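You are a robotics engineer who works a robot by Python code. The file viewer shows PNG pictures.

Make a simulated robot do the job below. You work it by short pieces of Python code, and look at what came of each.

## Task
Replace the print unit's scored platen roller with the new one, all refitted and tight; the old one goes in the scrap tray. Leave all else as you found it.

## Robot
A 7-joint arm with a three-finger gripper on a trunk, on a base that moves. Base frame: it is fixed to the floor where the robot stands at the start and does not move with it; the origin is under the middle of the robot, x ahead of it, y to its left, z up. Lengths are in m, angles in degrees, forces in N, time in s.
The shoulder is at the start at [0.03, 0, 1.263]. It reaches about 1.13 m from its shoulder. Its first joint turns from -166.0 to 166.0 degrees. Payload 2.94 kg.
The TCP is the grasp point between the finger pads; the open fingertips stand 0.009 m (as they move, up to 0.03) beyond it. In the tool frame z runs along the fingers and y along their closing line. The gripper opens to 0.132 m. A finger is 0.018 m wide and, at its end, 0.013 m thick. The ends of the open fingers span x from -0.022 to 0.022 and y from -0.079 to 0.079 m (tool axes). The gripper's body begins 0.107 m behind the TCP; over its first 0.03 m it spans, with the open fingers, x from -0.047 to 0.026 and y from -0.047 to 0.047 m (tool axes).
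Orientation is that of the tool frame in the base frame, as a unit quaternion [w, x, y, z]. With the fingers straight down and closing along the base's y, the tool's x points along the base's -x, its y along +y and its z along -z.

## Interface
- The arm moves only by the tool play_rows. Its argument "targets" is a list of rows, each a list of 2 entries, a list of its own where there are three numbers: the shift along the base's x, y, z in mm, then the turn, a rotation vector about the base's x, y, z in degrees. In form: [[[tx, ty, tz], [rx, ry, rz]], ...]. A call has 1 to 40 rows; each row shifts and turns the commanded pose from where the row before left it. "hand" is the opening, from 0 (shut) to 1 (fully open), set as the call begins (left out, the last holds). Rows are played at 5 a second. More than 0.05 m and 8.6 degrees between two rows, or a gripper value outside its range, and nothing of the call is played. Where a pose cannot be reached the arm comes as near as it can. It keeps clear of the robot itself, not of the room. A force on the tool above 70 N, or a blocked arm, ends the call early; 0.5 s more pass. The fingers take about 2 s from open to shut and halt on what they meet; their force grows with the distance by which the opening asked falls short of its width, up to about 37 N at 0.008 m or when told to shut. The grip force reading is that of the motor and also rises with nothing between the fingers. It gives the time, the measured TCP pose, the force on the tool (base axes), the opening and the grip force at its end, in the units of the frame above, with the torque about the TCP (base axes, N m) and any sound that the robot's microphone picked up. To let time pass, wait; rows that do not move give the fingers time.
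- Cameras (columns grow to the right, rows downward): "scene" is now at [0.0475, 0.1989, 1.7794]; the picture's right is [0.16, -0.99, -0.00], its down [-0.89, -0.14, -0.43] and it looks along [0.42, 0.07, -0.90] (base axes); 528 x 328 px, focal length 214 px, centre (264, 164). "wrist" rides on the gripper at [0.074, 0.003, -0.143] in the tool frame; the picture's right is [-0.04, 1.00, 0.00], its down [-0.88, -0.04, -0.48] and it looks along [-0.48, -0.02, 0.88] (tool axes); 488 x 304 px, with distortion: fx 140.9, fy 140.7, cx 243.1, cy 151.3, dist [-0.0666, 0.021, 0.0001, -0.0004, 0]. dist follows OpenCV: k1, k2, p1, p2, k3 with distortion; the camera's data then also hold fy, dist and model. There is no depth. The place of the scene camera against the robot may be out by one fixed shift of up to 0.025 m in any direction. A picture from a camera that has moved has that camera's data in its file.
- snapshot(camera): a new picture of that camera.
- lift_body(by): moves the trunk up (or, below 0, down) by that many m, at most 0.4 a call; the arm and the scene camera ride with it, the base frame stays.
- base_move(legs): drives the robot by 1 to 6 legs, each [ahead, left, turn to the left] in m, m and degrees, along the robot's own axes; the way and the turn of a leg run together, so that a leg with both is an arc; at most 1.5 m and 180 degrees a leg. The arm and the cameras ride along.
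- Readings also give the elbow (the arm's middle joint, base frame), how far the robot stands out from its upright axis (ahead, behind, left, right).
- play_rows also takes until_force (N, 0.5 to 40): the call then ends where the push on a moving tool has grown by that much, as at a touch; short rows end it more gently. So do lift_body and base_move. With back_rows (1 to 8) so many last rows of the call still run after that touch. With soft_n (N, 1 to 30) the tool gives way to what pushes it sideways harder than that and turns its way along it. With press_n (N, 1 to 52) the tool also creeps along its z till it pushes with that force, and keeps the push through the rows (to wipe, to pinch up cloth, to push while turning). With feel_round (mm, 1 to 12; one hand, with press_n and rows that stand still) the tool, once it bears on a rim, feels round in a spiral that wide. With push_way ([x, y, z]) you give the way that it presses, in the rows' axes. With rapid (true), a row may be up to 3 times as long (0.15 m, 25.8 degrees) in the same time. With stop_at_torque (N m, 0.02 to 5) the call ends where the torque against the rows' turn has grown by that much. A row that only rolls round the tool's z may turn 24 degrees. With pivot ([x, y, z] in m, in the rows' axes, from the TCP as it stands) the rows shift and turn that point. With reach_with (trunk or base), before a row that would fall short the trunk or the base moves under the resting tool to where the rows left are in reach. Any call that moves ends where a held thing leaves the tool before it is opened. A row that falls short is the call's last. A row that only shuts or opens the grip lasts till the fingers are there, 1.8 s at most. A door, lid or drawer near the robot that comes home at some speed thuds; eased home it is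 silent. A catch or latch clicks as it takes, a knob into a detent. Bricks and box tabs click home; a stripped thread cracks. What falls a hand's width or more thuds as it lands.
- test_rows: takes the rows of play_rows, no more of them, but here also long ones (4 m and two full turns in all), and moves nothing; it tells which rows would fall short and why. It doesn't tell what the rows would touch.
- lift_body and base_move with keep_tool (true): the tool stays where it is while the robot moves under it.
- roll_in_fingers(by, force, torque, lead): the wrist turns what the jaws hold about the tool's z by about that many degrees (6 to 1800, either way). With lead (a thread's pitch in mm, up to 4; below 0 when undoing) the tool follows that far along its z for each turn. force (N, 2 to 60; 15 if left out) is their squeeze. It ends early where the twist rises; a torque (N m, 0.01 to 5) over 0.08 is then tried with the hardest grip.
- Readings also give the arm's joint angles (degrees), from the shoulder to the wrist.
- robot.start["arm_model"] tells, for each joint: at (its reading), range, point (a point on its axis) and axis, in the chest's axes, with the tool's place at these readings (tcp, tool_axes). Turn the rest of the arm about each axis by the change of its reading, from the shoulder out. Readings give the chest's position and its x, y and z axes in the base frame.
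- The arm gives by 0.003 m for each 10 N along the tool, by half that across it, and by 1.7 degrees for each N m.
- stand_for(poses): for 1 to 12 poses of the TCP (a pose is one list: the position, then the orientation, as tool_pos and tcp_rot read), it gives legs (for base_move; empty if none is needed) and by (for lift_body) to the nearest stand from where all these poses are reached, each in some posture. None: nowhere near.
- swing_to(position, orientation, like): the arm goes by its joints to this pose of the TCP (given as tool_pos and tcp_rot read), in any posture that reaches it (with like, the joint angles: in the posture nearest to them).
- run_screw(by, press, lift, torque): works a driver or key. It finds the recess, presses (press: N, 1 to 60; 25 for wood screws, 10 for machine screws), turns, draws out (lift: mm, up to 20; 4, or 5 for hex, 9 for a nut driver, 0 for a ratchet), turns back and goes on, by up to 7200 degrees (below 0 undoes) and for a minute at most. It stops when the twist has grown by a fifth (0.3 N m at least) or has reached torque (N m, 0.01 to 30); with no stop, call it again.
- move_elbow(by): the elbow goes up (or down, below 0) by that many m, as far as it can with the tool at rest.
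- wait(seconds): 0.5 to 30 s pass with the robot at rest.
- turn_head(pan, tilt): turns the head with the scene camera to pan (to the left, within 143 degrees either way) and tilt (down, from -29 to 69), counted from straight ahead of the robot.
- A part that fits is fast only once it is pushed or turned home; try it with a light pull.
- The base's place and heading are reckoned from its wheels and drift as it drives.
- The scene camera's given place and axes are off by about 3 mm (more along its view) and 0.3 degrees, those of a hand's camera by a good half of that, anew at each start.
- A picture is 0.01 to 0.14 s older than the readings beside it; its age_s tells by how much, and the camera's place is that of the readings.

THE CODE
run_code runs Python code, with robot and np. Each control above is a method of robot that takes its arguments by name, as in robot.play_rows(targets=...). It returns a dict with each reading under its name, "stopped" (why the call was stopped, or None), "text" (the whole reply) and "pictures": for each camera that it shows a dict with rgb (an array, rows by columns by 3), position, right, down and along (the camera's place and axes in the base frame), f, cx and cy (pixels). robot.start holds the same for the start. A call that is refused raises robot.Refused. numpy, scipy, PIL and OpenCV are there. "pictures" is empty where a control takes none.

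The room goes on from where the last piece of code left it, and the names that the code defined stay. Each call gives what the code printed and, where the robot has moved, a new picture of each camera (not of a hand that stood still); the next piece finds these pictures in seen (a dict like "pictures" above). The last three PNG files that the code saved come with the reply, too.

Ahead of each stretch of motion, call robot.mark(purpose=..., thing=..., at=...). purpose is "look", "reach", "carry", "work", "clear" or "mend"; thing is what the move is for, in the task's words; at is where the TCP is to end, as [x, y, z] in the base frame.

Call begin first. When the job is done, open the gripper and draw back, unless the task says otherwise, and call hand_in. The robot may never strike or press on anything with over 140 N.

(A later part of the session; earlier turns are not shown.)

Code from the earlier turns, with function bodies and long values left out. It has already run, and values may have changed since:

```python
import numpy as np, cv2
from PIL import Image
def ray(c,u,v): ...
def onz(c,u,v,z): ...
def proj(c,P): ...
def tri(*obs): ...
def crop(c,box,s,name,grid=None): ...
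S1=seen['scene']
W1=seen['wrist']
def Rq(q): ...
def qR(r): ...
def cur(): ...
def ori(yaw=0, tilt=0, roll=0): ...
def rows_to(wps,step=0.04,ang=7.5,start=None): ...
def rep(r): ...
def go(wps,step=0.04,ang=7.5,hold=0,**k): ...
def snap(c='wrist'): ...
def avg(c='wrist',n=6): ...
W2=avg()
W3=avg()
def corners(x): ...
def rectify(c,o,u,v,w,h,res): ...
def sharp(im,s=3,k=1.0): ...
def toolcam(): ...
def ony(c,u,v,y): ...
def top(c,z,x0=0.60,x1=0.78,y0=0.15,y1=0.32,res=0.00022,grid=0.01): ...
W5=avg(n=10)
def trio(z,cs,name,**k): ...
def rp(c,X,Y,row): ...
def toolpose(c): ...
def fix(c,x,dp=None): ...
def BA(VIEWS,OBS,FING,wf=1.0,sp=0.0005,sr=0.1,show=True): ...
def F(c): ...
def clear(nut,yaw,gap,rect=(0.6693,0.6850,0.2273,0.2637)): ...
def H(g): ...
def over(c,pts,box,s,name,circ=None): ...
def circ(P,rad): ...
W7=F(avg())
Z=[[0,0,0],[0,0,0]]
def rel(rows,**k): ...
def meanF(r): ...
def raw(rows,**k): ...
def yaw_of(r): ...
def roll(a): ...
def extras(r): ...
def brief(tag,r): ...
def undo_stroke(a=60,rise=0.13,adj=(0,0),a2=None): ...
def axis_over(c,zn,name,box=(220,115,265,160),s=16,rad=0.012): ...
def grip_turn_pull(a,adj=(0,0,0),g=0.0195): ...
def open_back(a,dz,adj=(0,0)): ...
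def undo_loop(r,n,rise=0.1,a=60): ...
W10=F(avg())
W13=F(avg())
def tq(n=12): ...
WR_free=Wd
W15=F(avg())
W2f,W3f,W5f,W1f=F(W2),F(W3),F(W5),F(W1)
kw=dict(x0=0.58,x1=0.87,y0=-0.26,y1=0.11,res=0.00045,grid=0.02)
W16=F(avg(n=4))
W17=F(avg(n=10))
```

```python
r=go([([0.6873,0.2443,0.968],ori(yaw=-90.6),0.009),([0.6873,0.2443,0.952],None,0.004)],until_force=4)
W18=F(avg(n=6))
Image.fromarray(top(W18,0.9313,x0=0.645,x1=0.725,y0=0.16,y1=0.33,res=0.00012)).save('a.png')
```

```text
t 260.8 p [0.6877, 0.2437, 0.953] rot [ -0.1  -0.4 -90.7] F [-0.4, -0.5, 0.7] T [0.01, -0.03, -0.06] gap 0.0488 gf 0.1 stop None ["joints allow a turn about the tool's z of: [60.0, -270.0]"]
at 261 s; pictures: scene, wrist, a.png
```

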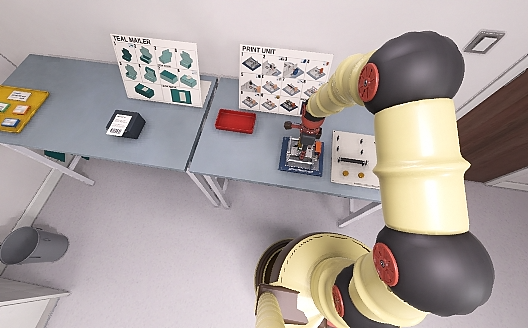

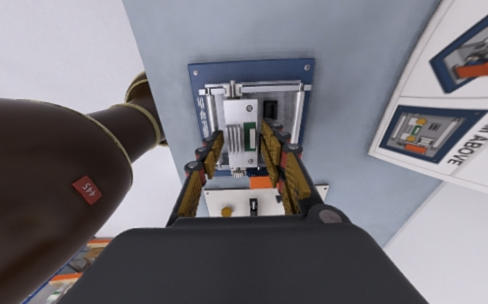

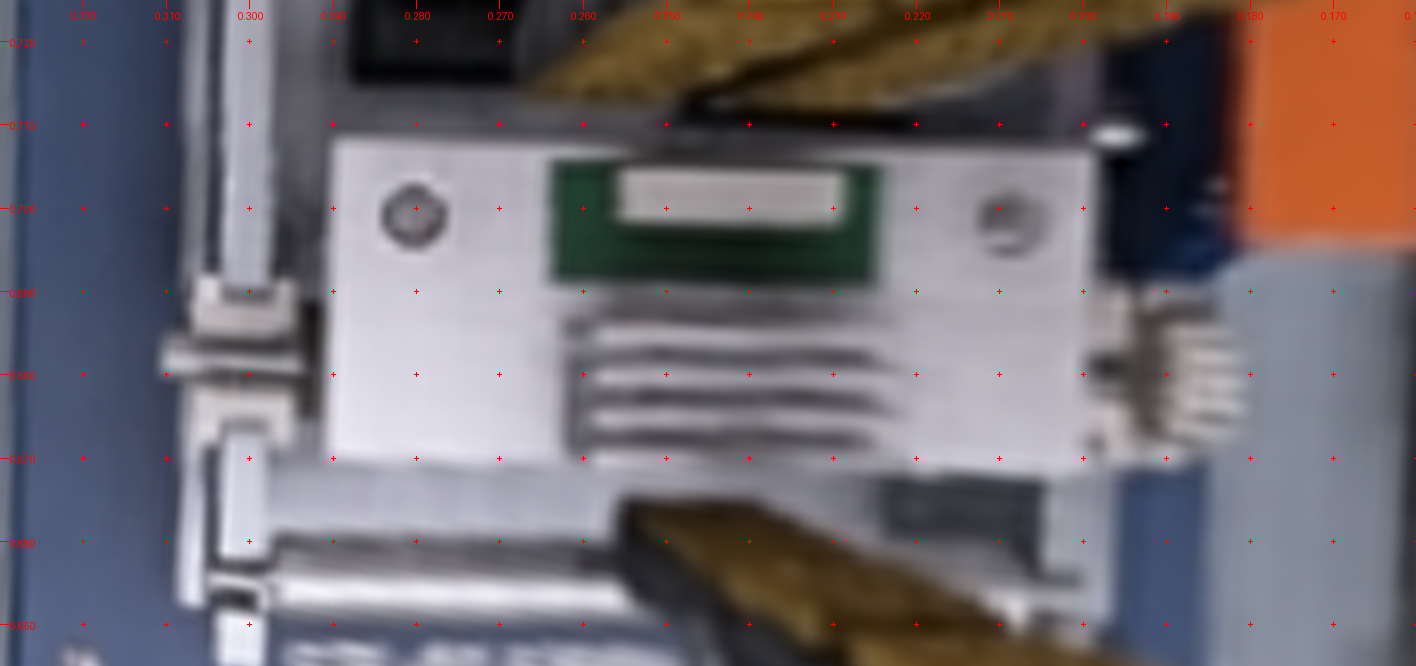

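```python
r=raw([[[0.3,0,-0.5],[0,0,0]],Z,Z,Z,Z,Z],hand=H(0.032));brief('grip',r)
HEAD_SEAT=cur();WH_seat=F(avg(n=12))
robot.mark(purpose="carry",thing="print head",at=[0.818,-0.142,0.90])
f=meanF(r)
r=rel([[[f[0]*0.2,f[1]*0.2,2],[0,0,0]]]+[[[0,0,2],[0,0,0]]]*3+[[[0,0,4],[0,0,0]]]*2,until_force=8)
WH_up=F(avg(n=12))
Image.fromarray(np.vstack([top(WH_seat,0.9313,x0=0.655,x1=0.72,y0=0.16,y1=0.33,res=0.00012),top(WH_up,0.9313+cur()[0][2]-HEAD_SEAT[0][2],x0=0.655,x1=0.72,y0=0.16,y1=0.33,res=0.00012)])).save('a.png')
```

```text
grip t 262.8 [0.6881, 0.2432, 0.9525] yaw -90.6 F [0.19 0.24 0.26] T [0.02, -0.05, -0.01] gap 0.0388 gf 25.0 None []
t 264.4 p [0.6887, 0.2443, 0.9695] rot [ -0.3  -0.3 -90.6] F [0.3, 0.2, -0.7] T [0.0, -0.01, 0.02] gap 0.0388 gf 25.2 stop None ["joints allow a turn about the tool's z of: [60.0, -270.0]"]
at 264 s; pictures: scene, wrist, a.png
```

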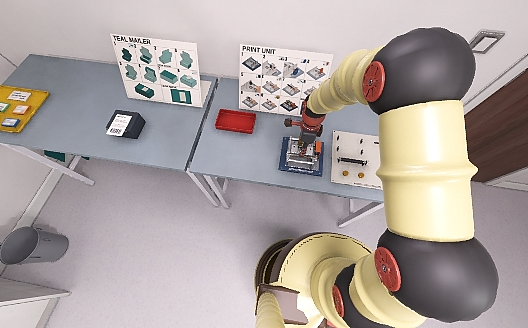

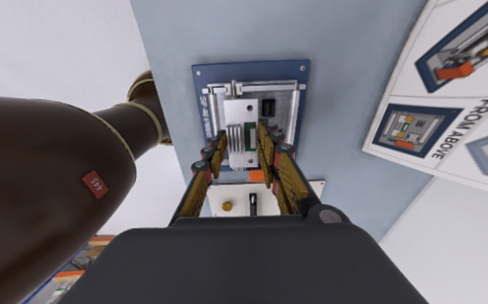

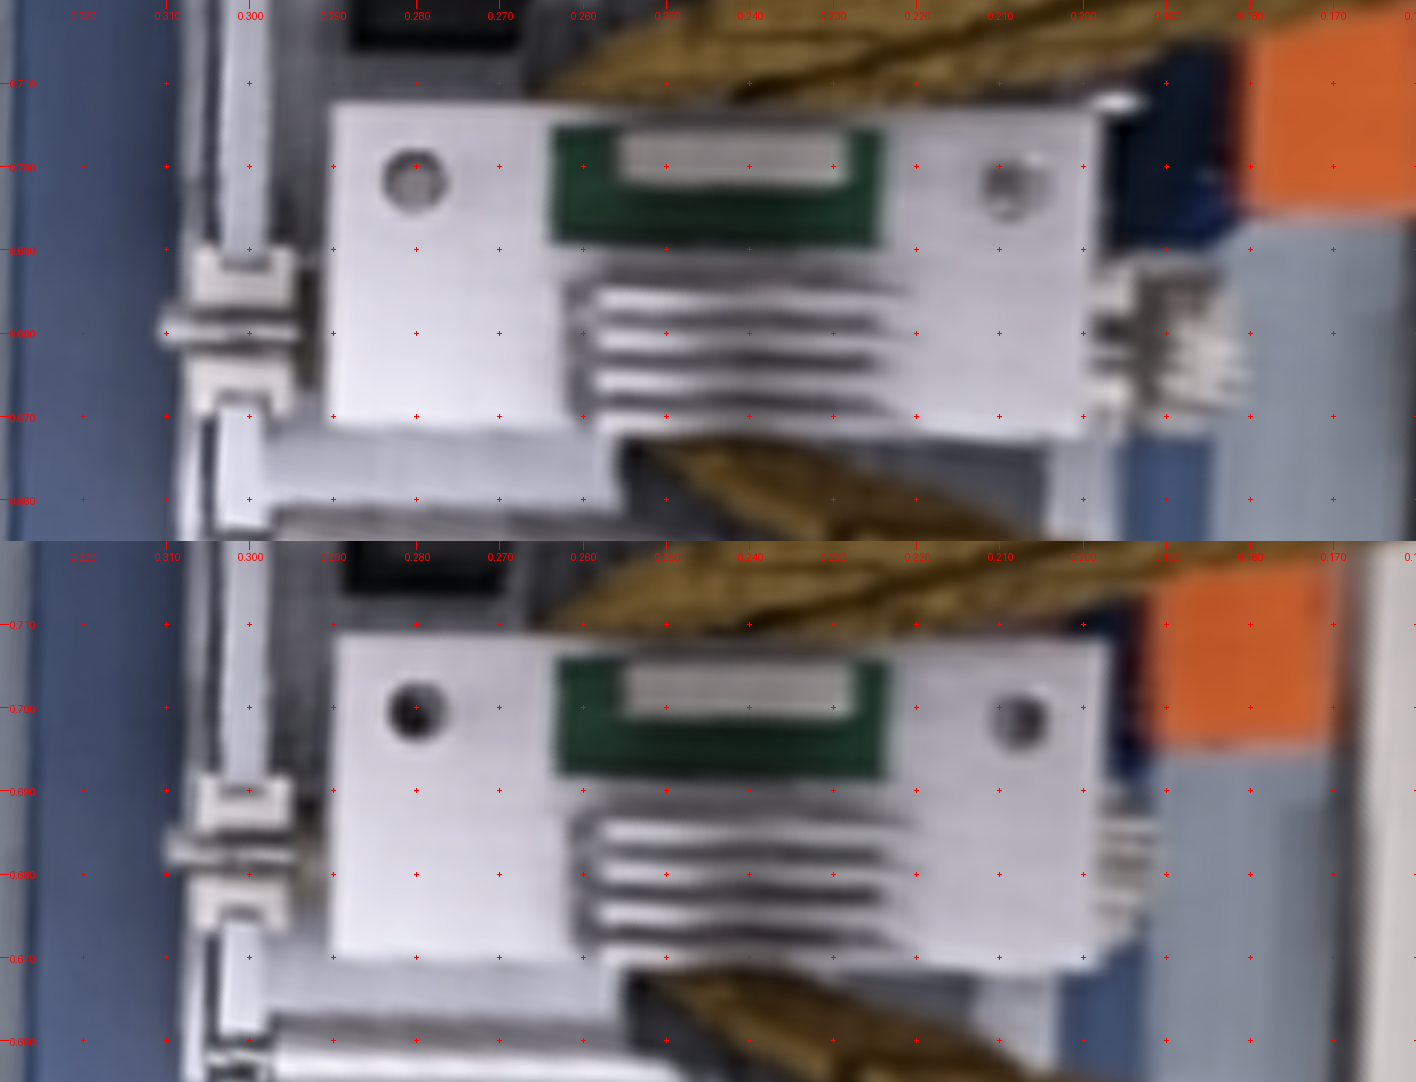

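```python
r=go([([0.692,0.235,0.99],None,0.02),([0.73,0.12,0.99],None),([0.80,-0.11,0.965],None),([0.8165,-0.142,0.925],None,0.02)],hold=1)
W19=F(avg(n=6))
Image.fromarray(top(W19,0.870,x0=0.70,x1=0.88,y0=-0.25,y1=0.0,res=0.0002)).save('a.png')
```

```text
t 268.4 p [0.8156, -0.1429, 0.923] rot [ -0.1  -0.3 -90.6] F [0.4, -0.2, -0.4] T [-0.04, -0.04, -0.02] gap 0.0388 gf 24.7 stop None ["joints allow a turn about the tool's z of: [100.0, -240.0]"]
at 268 s; pictures: scene, wrist, a.png
```

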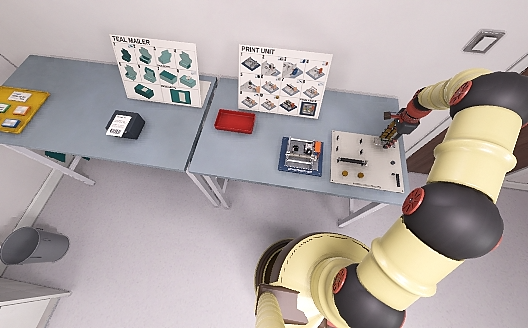

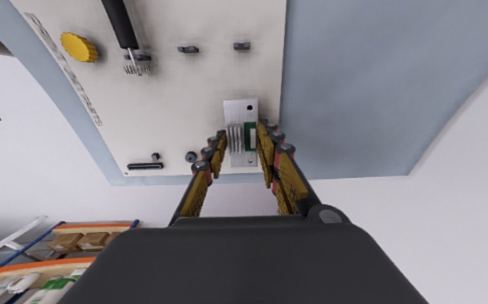

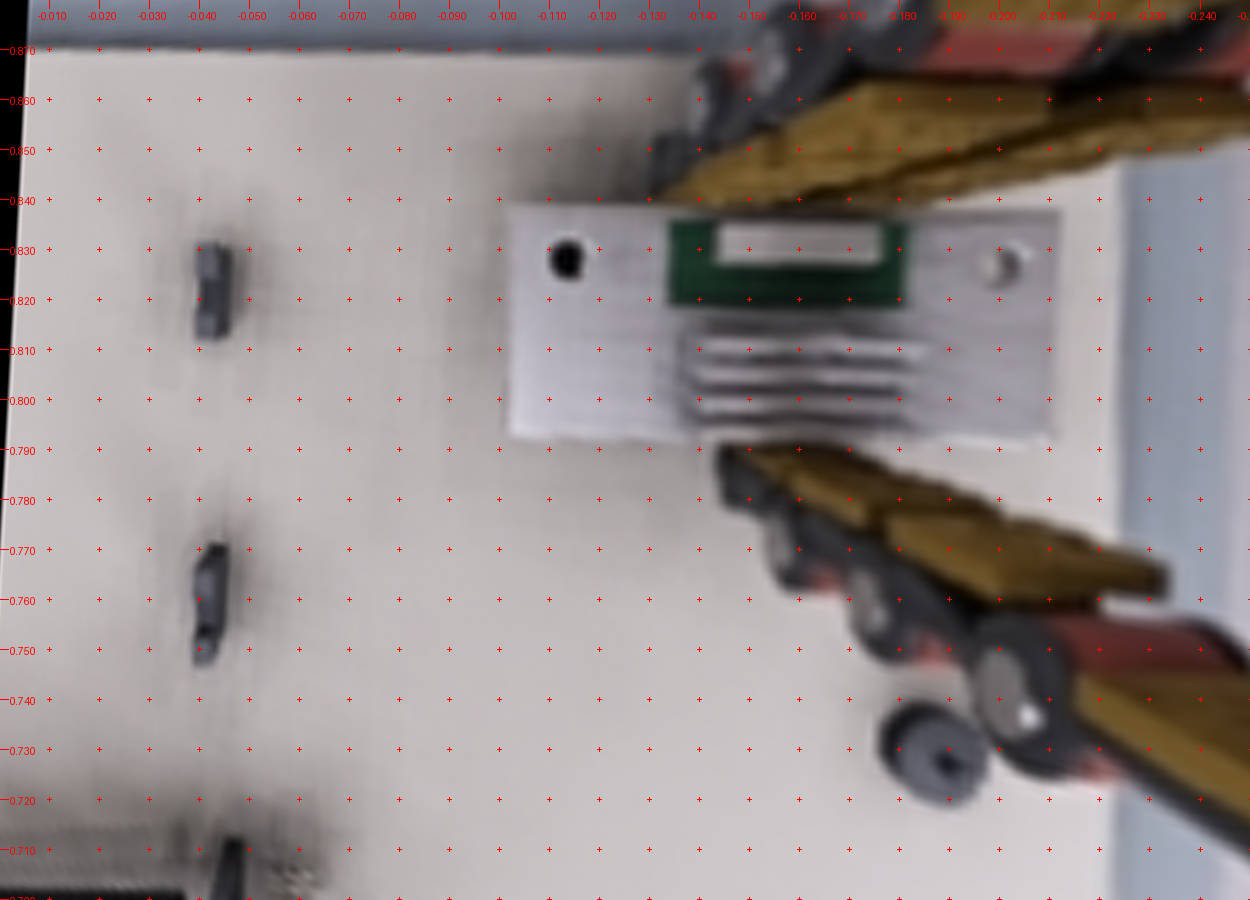

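```python
r=rel([[[0.5,0,-5],[0,0,0]]]+[[[0,0,-5],[0,0,0]]]*2+[[[0,0,-1.5],[0,0,0]]]*10,until_force=3)
r=rep(robot.wait(seconds=0.5))
W20=F(avg(n=8))
Image.fromarray(top(W20,cur()[0][2]-0.0212,x0=0.77,x1=0.87,y0=-0.22,y1=-0.06,res=0.00014)).save('a.png')
```

```text
t 270.7 p [0.816, -0.1458, 0.9021] rot [ -0.3  -0.1 -90.7] F [0.0, -0.4, 0.5] T [0.0, 0.03, 0.0] gap 0.0388 gf 25.2 stop stopped in row 9: the force on the tool changed by as much as was asked; the commanded pose now lies on the row's line, as far along as the tool got ["joints allow a turn about the tool's z of: [100.0, -240.0]", "stopped in row 9: the force on the tool changed by as much as was asked; the commanded pose now lies on the row's line, as far along as the tool got"]
t 271.2 p [0.816, -0.1458, 0.9021] rot [ -0.3  -0.1 -90.6] F [0.1, 0.4, -0.3] T [-0.04, 0.0, -0.02] gap 0.0388 gf 25.5 stop None ['mean force: [0.55, 0.14, 0.08]']
at 271 s; pictures: scene, wrist, a.png
```

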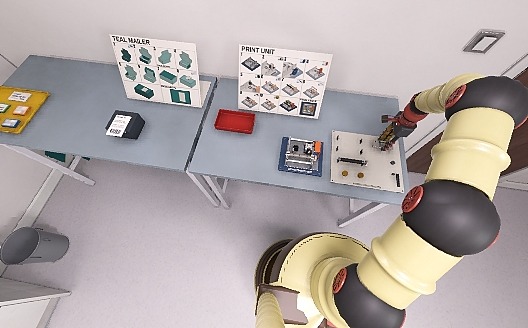

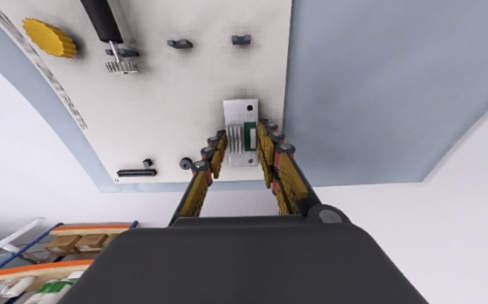

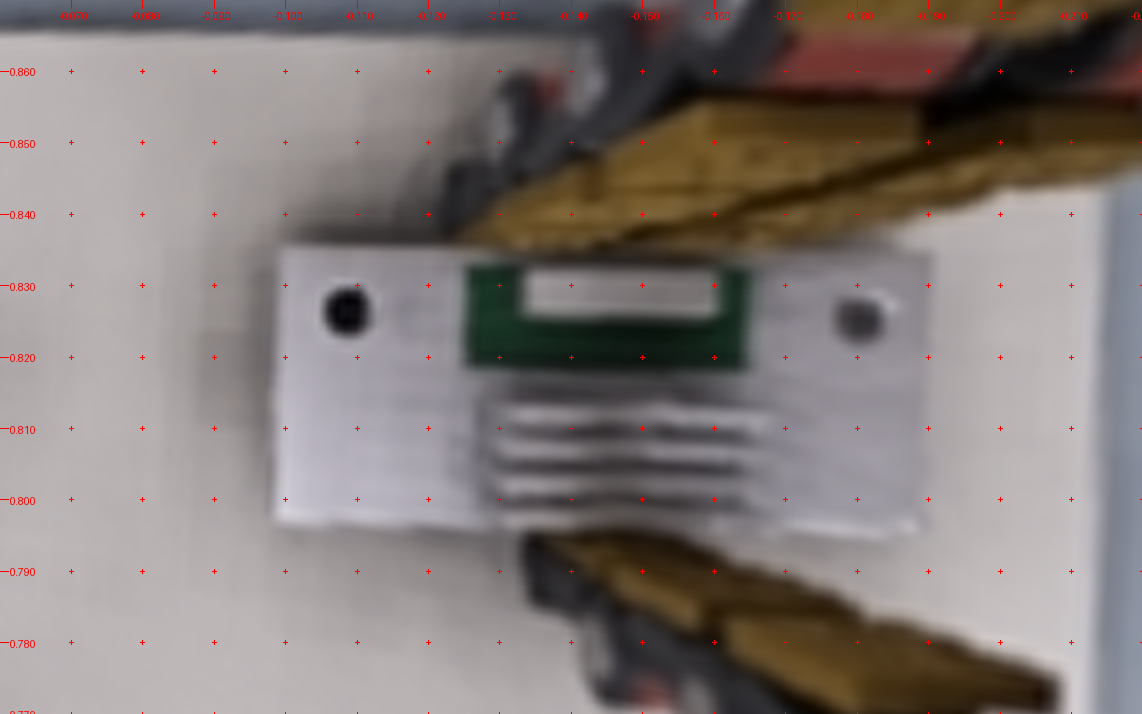

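```python
PLACE_H=cur()
robot.mark(purpose="clear",thing="print head",at=[0.816,-0.145,0.935])
r=rel([Z,[[0,0,10],[0,0,0]],[[0,0,22],[0,0,0]]],hand=H(0.049))
W21=F(avg(n=6))
robot.mark(purpose="reach",thing="old platen roller",at=[0.679,0.2445,0.935])
r=go([([0.79,-0.08,0.975],None),([0.69,0.20,0.99],None),([0.679,0.2445,0.972],ori(yaw=-90.6),0.02)],hold=1,hand=H(0.028))
W22=F(avg(n=12))
Image.fromarray(top(W22,0.911,x0=0.63,x1=0.73,y0=0.15,y1=0.33,res=0.00012)).save('a.png')
Image.fromarray(top(W21,0.881,x0=0.77,x1=0.87,y0=-0.22,y1=-0.06,res=0.0002)).save('b.png')
```

```text
t 273.6 p [0.8158, -0.1434, 0.936] rot [ -0.3  -0.1 -90.6] F [-0.3, -0.5, 0.5] T [0.0, 0.01, -0.02] gap 0.0491 gf 0.1 stop None ["joints allow a turn about the tool's z of: [100.0, -240.0]"]
t 277.5 p [0.6784, 0.2439, 0.9718] rot [  0.    0.  -90.6] F [0.6, -0.8, 1.1] T [-0.04, -0.02, -0.04] gap 0.0277 gf 0.0 stop None ["joints allow a turn about the tool's z of: [60.0, -270.0]"]
at 278 s; pictures: scene, wrist, a.png, b.png
```

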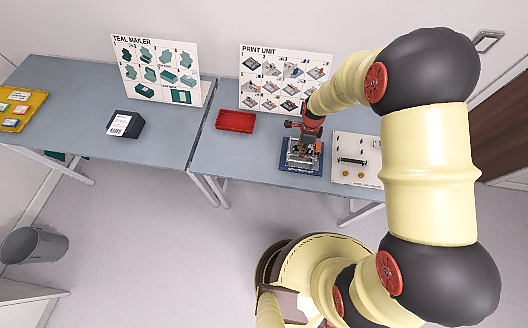

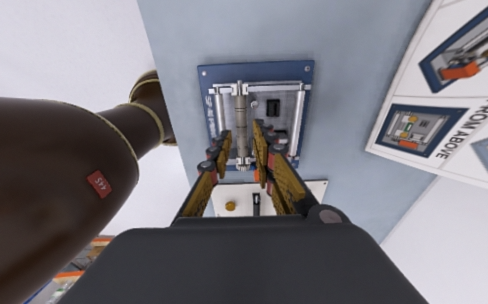

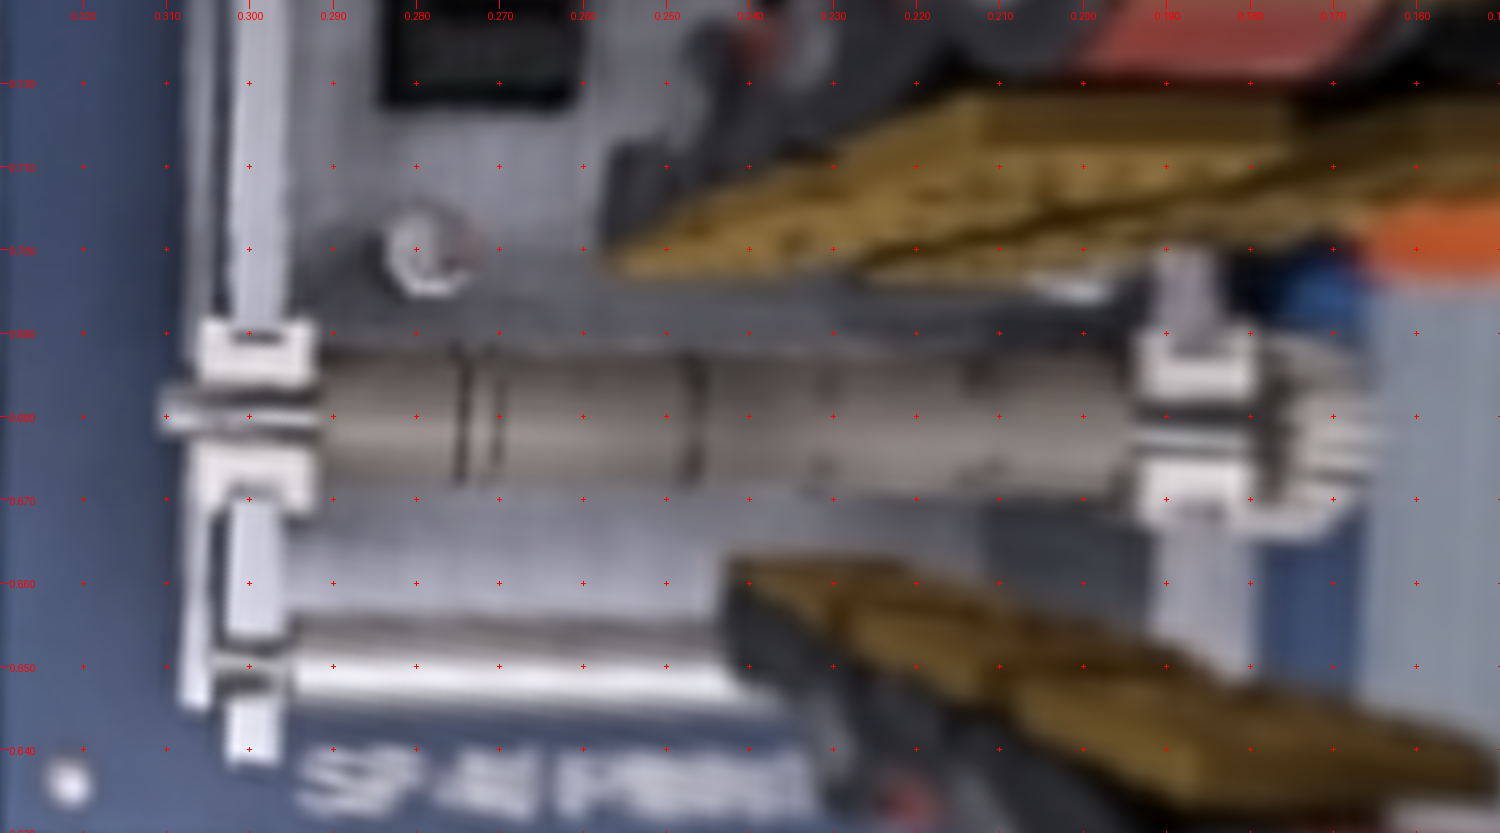

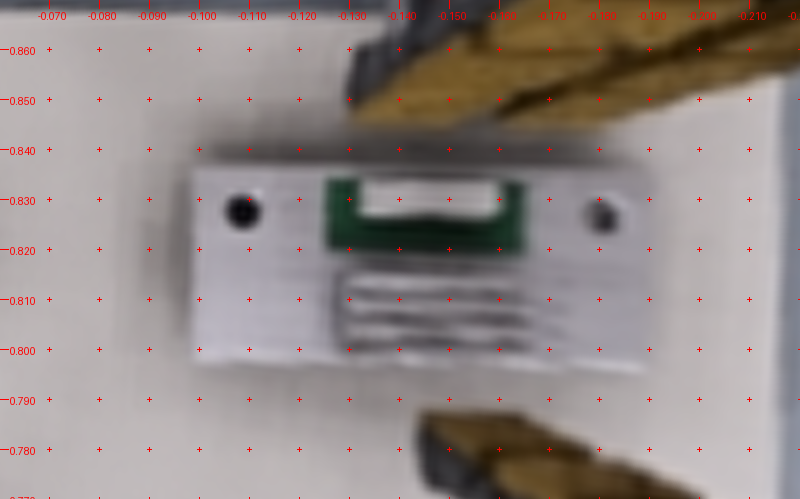

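```python
r=go([([0.6809,0.2442,0.951],ori(yaw=-90.6),0.008)],hold=1,hand=H(0.022))
W23=F(avg(n=12))
Image.fromarray(top(W23,0.911,x0=0.63,x1=0.73,y0=0.15,y1=0.33,res=0.00012)).save('a.png')
def profile_x(c,z,y0,y1,x0=0.635,x1=0.70):
    im=rectify(c,[x0,y0,z],[1,0,0],[0,1,0],x1-x0,y1-y0,0.0002).astype(float).mean(2).mean(0)
    return x0+0.0002*np.arange(len(im)),im
xs,pr=profile_x(W23,0.911,0.255,0.268)
print([(round(x,4),int(v)) for x,v in zip(xs[::4],pr[::4])])
```

```text
t 278.5 p [0.6813, 0.2452, 0.9508] rot [  0.4   0.1 -90.8] F [0.5, 0.0, -0.4] T [0.0, 0.02, 0.01] gap 0.022 gf 0.1 stop None ["joints allow a turn about the tool's z of: [60.0, -270.0]"]
[(np.float64(0.635), 156), (np.float64(0.6358), 158), (np.float64(0.6366), 156), (np.float64(0.6374), 155), (np.float64(0.6382), 152), (np.float64(0.639), 140), (np.float64(0.6398), 115), (np.float64(0.6406), 91), (np.float64(0.6414), 83), (np.float64(0.6422), 86), (np.float64(0.643), 98), (np.float64(0.6438), 117), (np.float64(0.6446), 146), (np.float64(0.6454), 181), (np.float64(0.6462), 215), (np.float64(0.647), 234), (np.float64(0.6478), 227), (np.float64(0.6486), 196), (np.float64(0.6494), 159), (np.float64(0.6502), 127), (np.float64(0.651), 108), (np.float64(0.6518), 98), (np.float64(0.6526), 91), (np.float64(0.6534), 92), (np.float64(0.6542), 112), (np.float64(0.655), 146), (np.float64(0.6558), 176), (np.float64(0.6566), 191), (np.float64(0.6574), 191), (np.float64(0.6582), 184), (np.float64(0.659), 176), (np.float64(0.6598), 171), (np.float64(0.6606), 168), (np.float64(0.6614), 163), (np.float64(0.6622), 156), (np.float64(0.663), 146), (np.float64(0.6638), 136), (np.float64(0.6646), 128), (np.float64(0.6654), 121), (np.float64(0.6662), 115), (np.float64(0.667), 109), (np.float64(0.6678), 106), (np.float64(0.6686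), 105), (np.float64(0.6694), 103), (np.float64(0.6702), 98), (np.float64(0.671), 90), (np.float64(0.6718), 85), (np.float64(0.6726), 84), (np.float64(0.6734), 87), (np.float64(0.6742), 91), (np.float64(0.675), 95), (np.float64(0.6758), 100), (np.float64(0.6766), 102), (np.float64(0.6774), 99), (np.float64(0.6782), 92), (np.float64(0.679), 85), (np.float64(0.6798), 78), (np.float64(0.6806), 74), (np.float64(0.6814), 69), (np.float64(0.6822), 66), (np.float64(0.683), 63), (np.float64(0.6838), 59), (np.float64(0.6846), 55), (np.float64(0.6854), 54), (np.float64(0.6862), 60), (np.float64(0.687), 78), (np.float64(0.6878), 93), (np.float64(0.6886), 95), (np.float64(0.6894), 92), (np.float64(0.6902), 88), (np.float64(0.691), 89), (np.float64(0.6918), 91), (np.float64(0.6926), 93), (np.float64(0.6934), 93), (np.float64(0.6942), 86), (np.float64(0.695), 75), (np.float64(0.6958), 66), (np.float64(0.6966), 63), (np.float64(0.6974), 59), (np.float64(0.6982), 57), (np.float64(0.699), 58)]
at 279 s; pictures: scene, wrist, a.png
```

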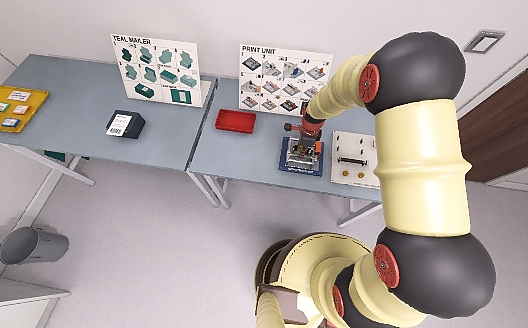

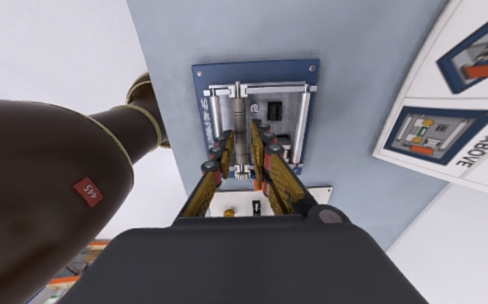

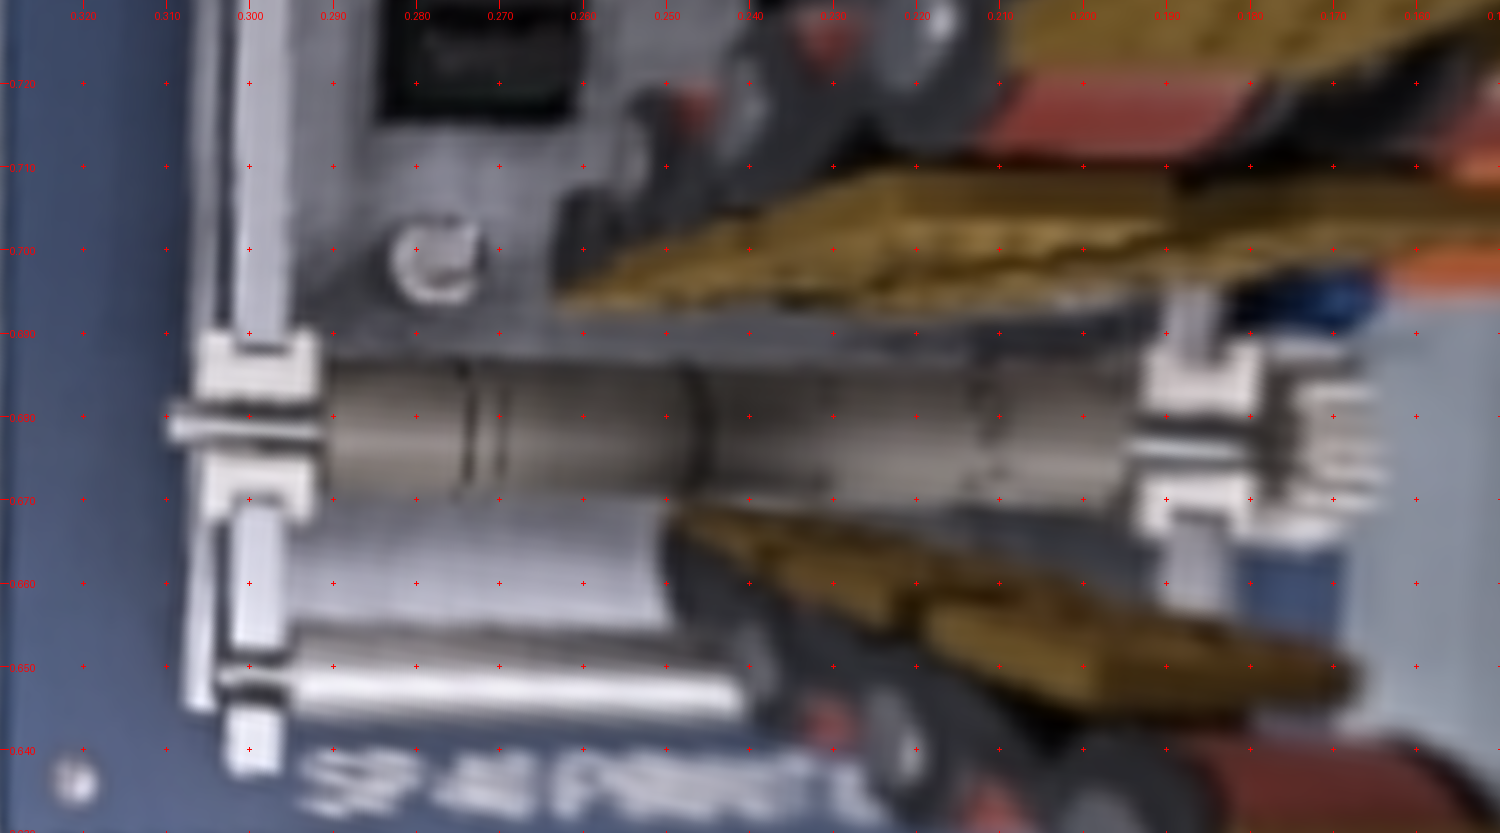

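```python
r=rel([[[-1.4,-0.3,-3],[0,0,0]]]+[[[0,0,-3],[0,0,0]]]*4,until_force=5)
W24=F(avg(n=8))
Image.fromarray(top(W24,0.911,x0=0.63,x1=0.73,y0=0.15,y1=0.33,res=0.00012)).save('a.png')
```

```text
t 279.9 p [0.6778, 0.244, 0.9346] rot [  0.4   0.1 -90.8] F [0.4, -0.5, 0.5] T [-0.02, 0.03, 0.01] gap 0.022 gf 0.1 stop None ["joints allow a turn about the tool's z of: [60.0, -270.0]"]
at 280 s; pictures: scene, wrist, a.png
```

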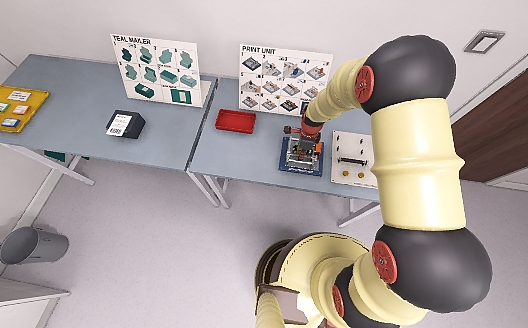

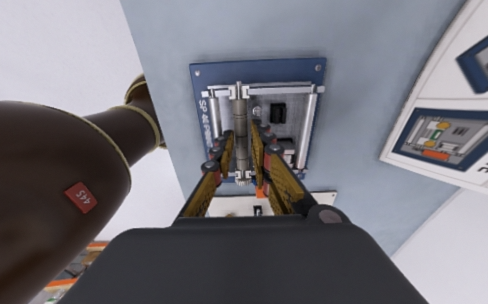

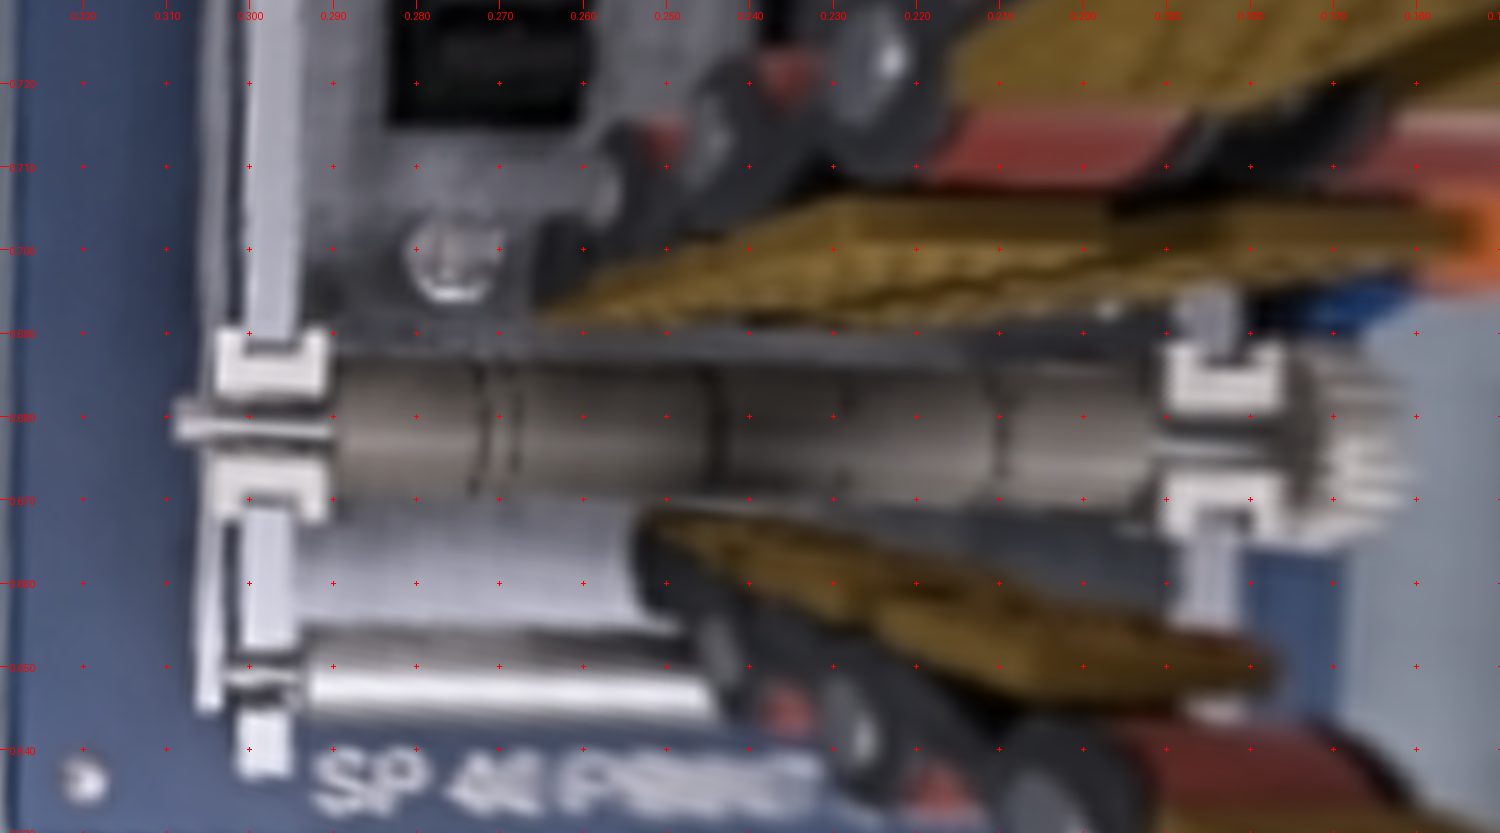

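```python
for c in (W17,W18,WH_seat,W22,W23,W24): print(c['tp'].round(4),(c['tR']*ori(yaw=-90.6).inv()).as_rotvec(degrees=True).round(2))
r=raw([[[-0.6,0,0],[0,0,0]],[[-1.0,0,0],[0,0,0]],Z,Z,Z,Z],hand=H(0.009));brief('grip',r)
ROLL_SEAT=cur();WP_seat=F(avg(n=12));print(WP_seat['tp'])
robot.mark(purpose="carry",thing="old platen roller",at=[0.83,0.575,0.91])
f=meanF(r)
r=rel([[[f[0]*0.2,f[1]*0.2,2],[0,0,0]]]+[[[0,0,2],[0,0,0]]]*5+[[[0,0,4],[0,0,0]]]*2,until_force=10)
WP_up=F(avg(n=12))
kw=dict(x0=0.65,x1=0.71,y0=0.15,y1=0.33,res=0.00012)
Image.fromarray(np.vstack([top(WP_seat,0.911,**kw),top(WP_up,0.911+WP_up['tp'][2]-WP_seat['tp'][2],**kw)])).save('a.png')
```

```text
[0.6858 0.2477 0.978 ] [-0.18  0.13  0.27]
[0.6884 0.244  0.9525] [-0.1  -0.28 -0.25]
[0.6875 0.2439 0.9529] [-0.2  -0.09 -0.2 ]
[0.6806 0.2454 0.9715] [-0.04 -0.16 -0.19]
[0.6808 0.2448 0.9497] [ 0.42 -0.36 -0.28]
[0.6793 0.2436 0.9362] [ 0.38 -0.28 -0.29]
grip t 281.9 [0.6782, 0.2462, 0.9355] yaw -90.8 F [ 0.07 -0.05  0.08] T [-0.02, 0.01, 0.0] gap 0.017 gf 29.5 None []
[0.67923763 0.24491004 0.93526   ]
t 283.9 p [0.6774, 0.2446, 0.9555] rot [  0.4   0.1 -90.8] F [-0.2, 0.5, -0.7] T [0.05, -0.02, 0.0] gap 0.017 gf 29.7 stop None ["joints allow a turn about the tool's z of: [60.0, -270.0]"]
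at 284 s; pictures: scene, wrist, a.png
```

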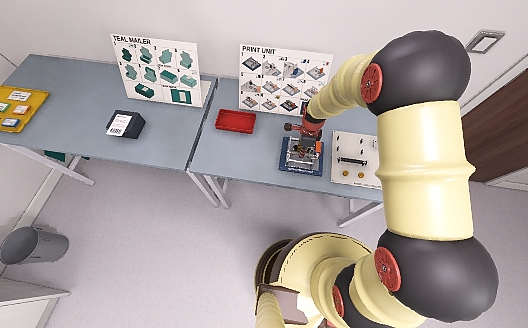

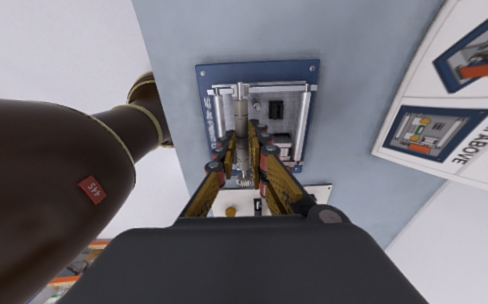

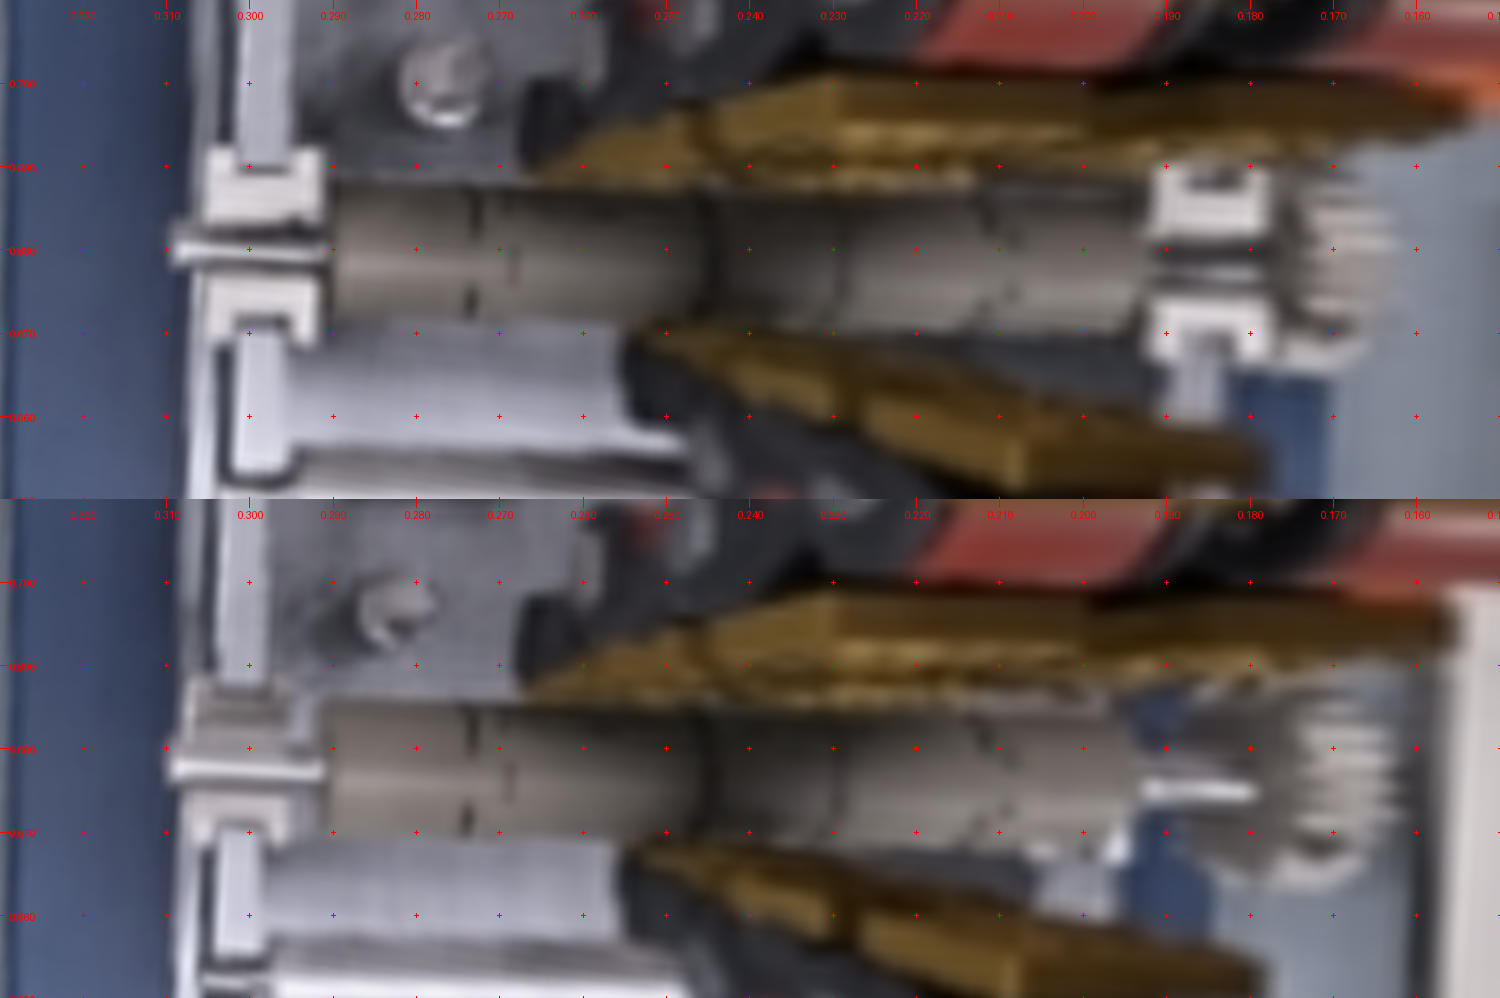

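```python
WRf=WR_free
crop(W3f,(350,130,488,200),10,'a.png',10)
crop(WRf,(410,0,488,110),8,'b.png',10)
kw=dict(x0=0.76,x1=0.94,y0=0.44,y1=0.72,res=0.0004,grid=0.02)
Image.fromarray(np.hstack([top(W3f,0.89,**kw),top(S1,0.89,**kw)])).save('c.png')
```

```text
at 284 s; pictures: a.png, b.png, c.png
```

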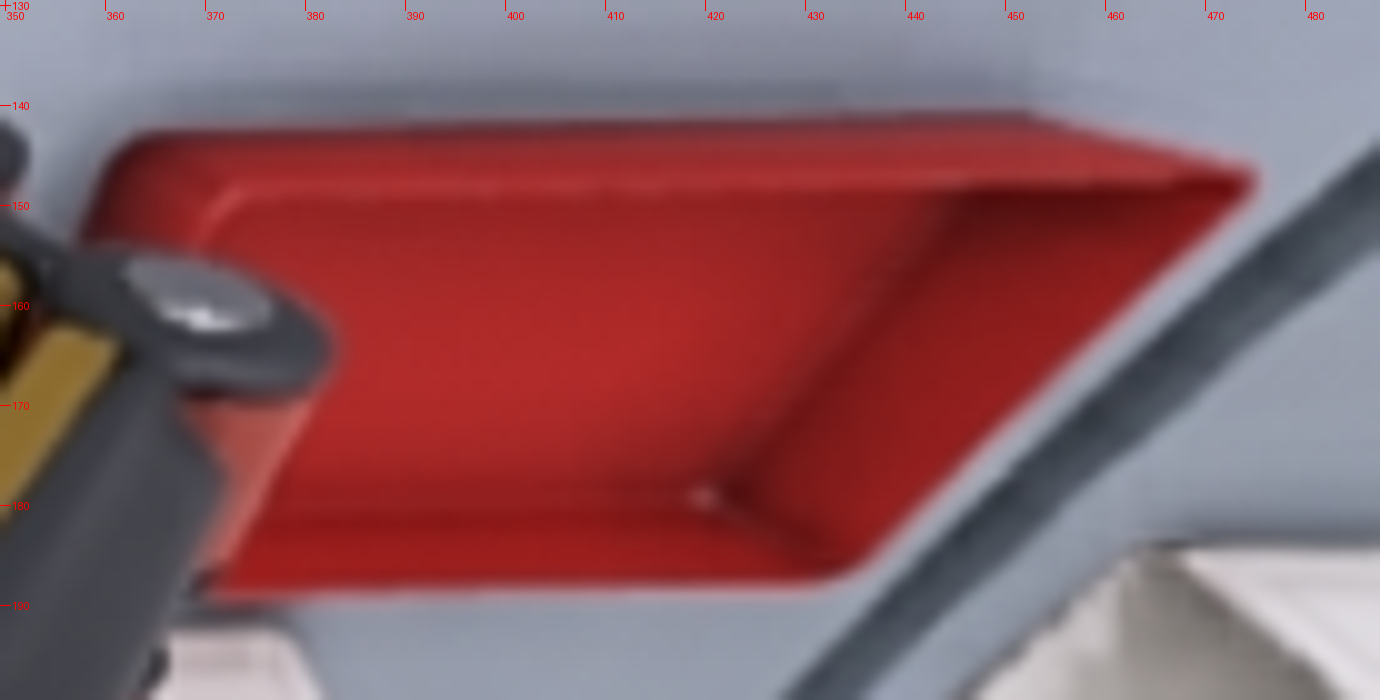

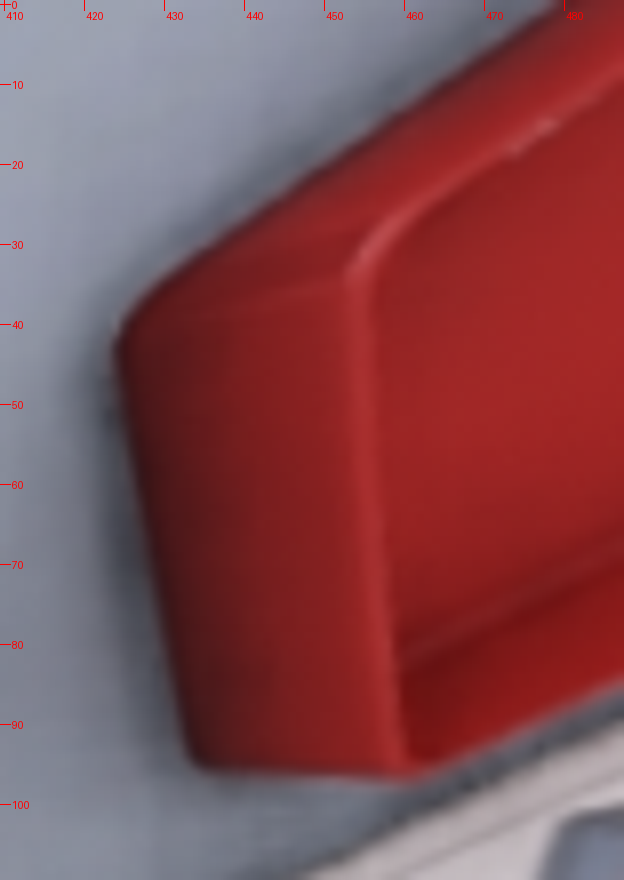

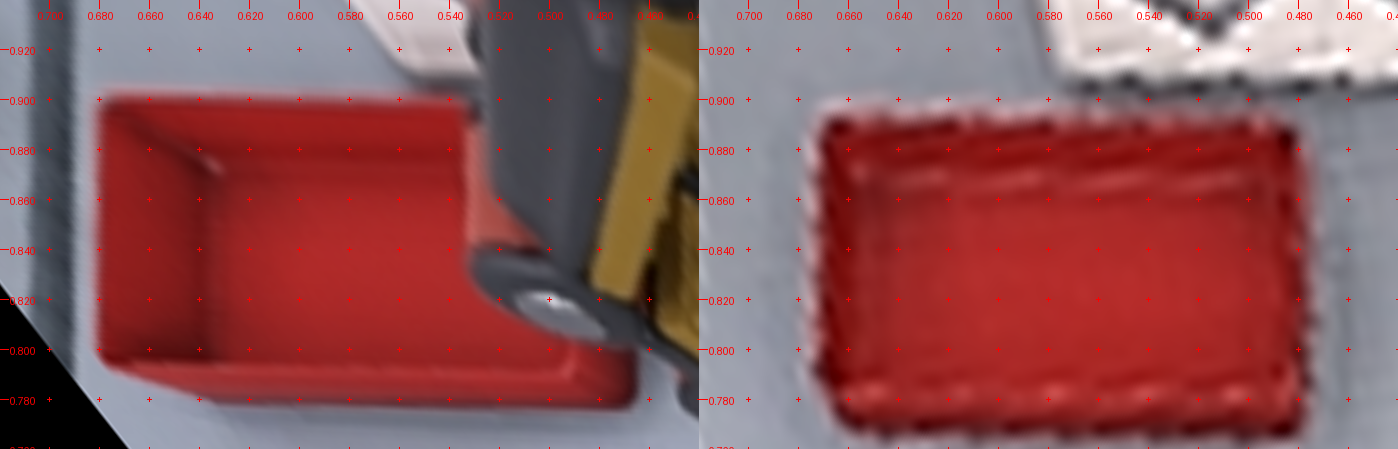

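```python
wp=[([0.679,0.248,0.985],None,0.02),([0.74,0.38,0.99],None),([0.83,0.57,0.975],None),([0.843,0.589,0.945],None,0.02)]
print(robot.test_rows(targets=rows_to(wp))['text'])
r=go(wp,hold=1)
W25=F(avg(n=4))
kw=dict(x0=0.76,x1=0.94,y0=0.44,y1=0.72,res=0.0003,grid=0.02)
Image.fromarray(top(W25,0.89,**kw)).save('c.png')
```

```text
every row is in reach
t 287.4 p [0.843, 0.5905, 0.947] rot [  0.4   0.1 -90.8] F [-0.7, 0.2, -0.7] T [0.01, 0.01, -0.02] gap 0.017 gf 28.9 stop None ["joints allow a turn about the tool's z of: [40.0, -290.0]"]
at 287 s; pictures: scene, wrist, c.png
```

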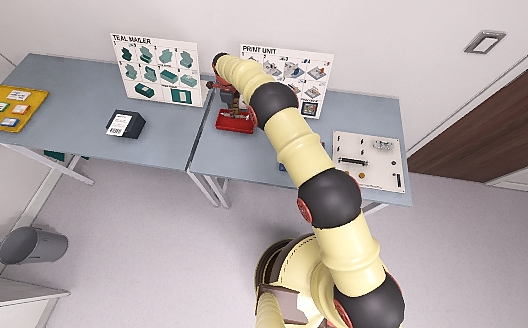

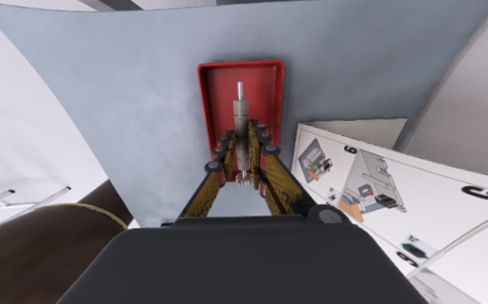

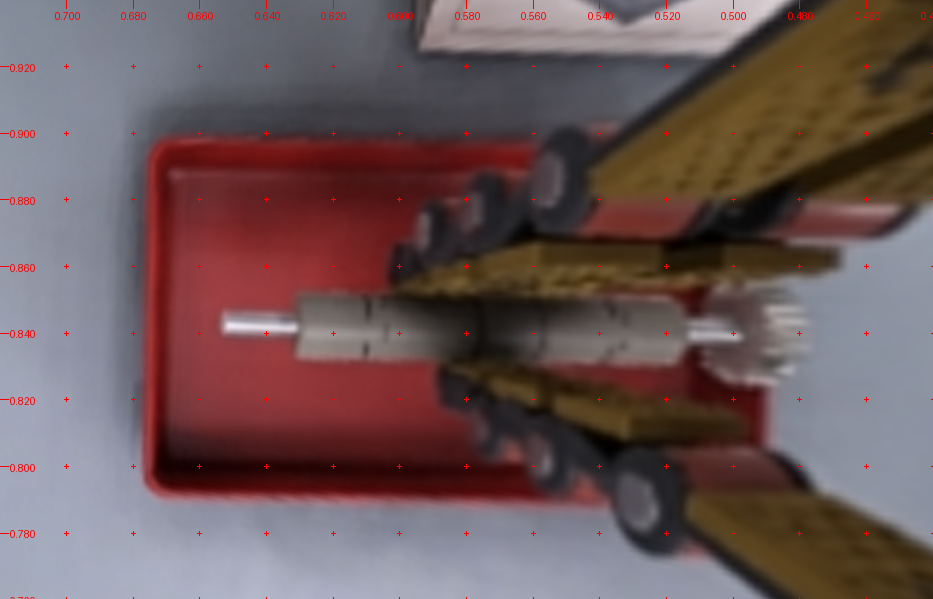

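```python
r=rel([[[0,-0.5,-5],[0,0,0]]]*7+[[[0,0,-1.5],[0,0,0]]]*12,until_force=2.5)
W26=F(avg(n=2))
print(tri((F(W10),296.3,111),(W15,345,119.3),(W2f,286,103.3)))
crop(W19,(90,0,170,90),12,'a.png',5)
crop(W20,(70,0,170,90),12,'b.png',5)
```

```text
t 291.1 p [0.8441, 0.5874, 0.8997] rot [  0.3   0.  -90.6] F [1.2, -0.1, 1.1] T [-0.13, -0.03, 0.07] gap 0.017 gf 29.7 stop stopped in row 16: the force on the tool changed by as much as was asked; the commanded pose now lies on the row's line, as far along as the tool got ["joints allow a turn about the tool's z of: [40.0, -290.0]", "stopped in row 16: the force on the tool changed by as much as was asked; the commanded pose now lies on the row's line, as far along as the tool got"]
(array([0.7007, 0.073 , 0.8947]), [0.0041, 0.0023, 0.0023])
at 291 s; pictures: scene, wrist, a.png, b.png
```

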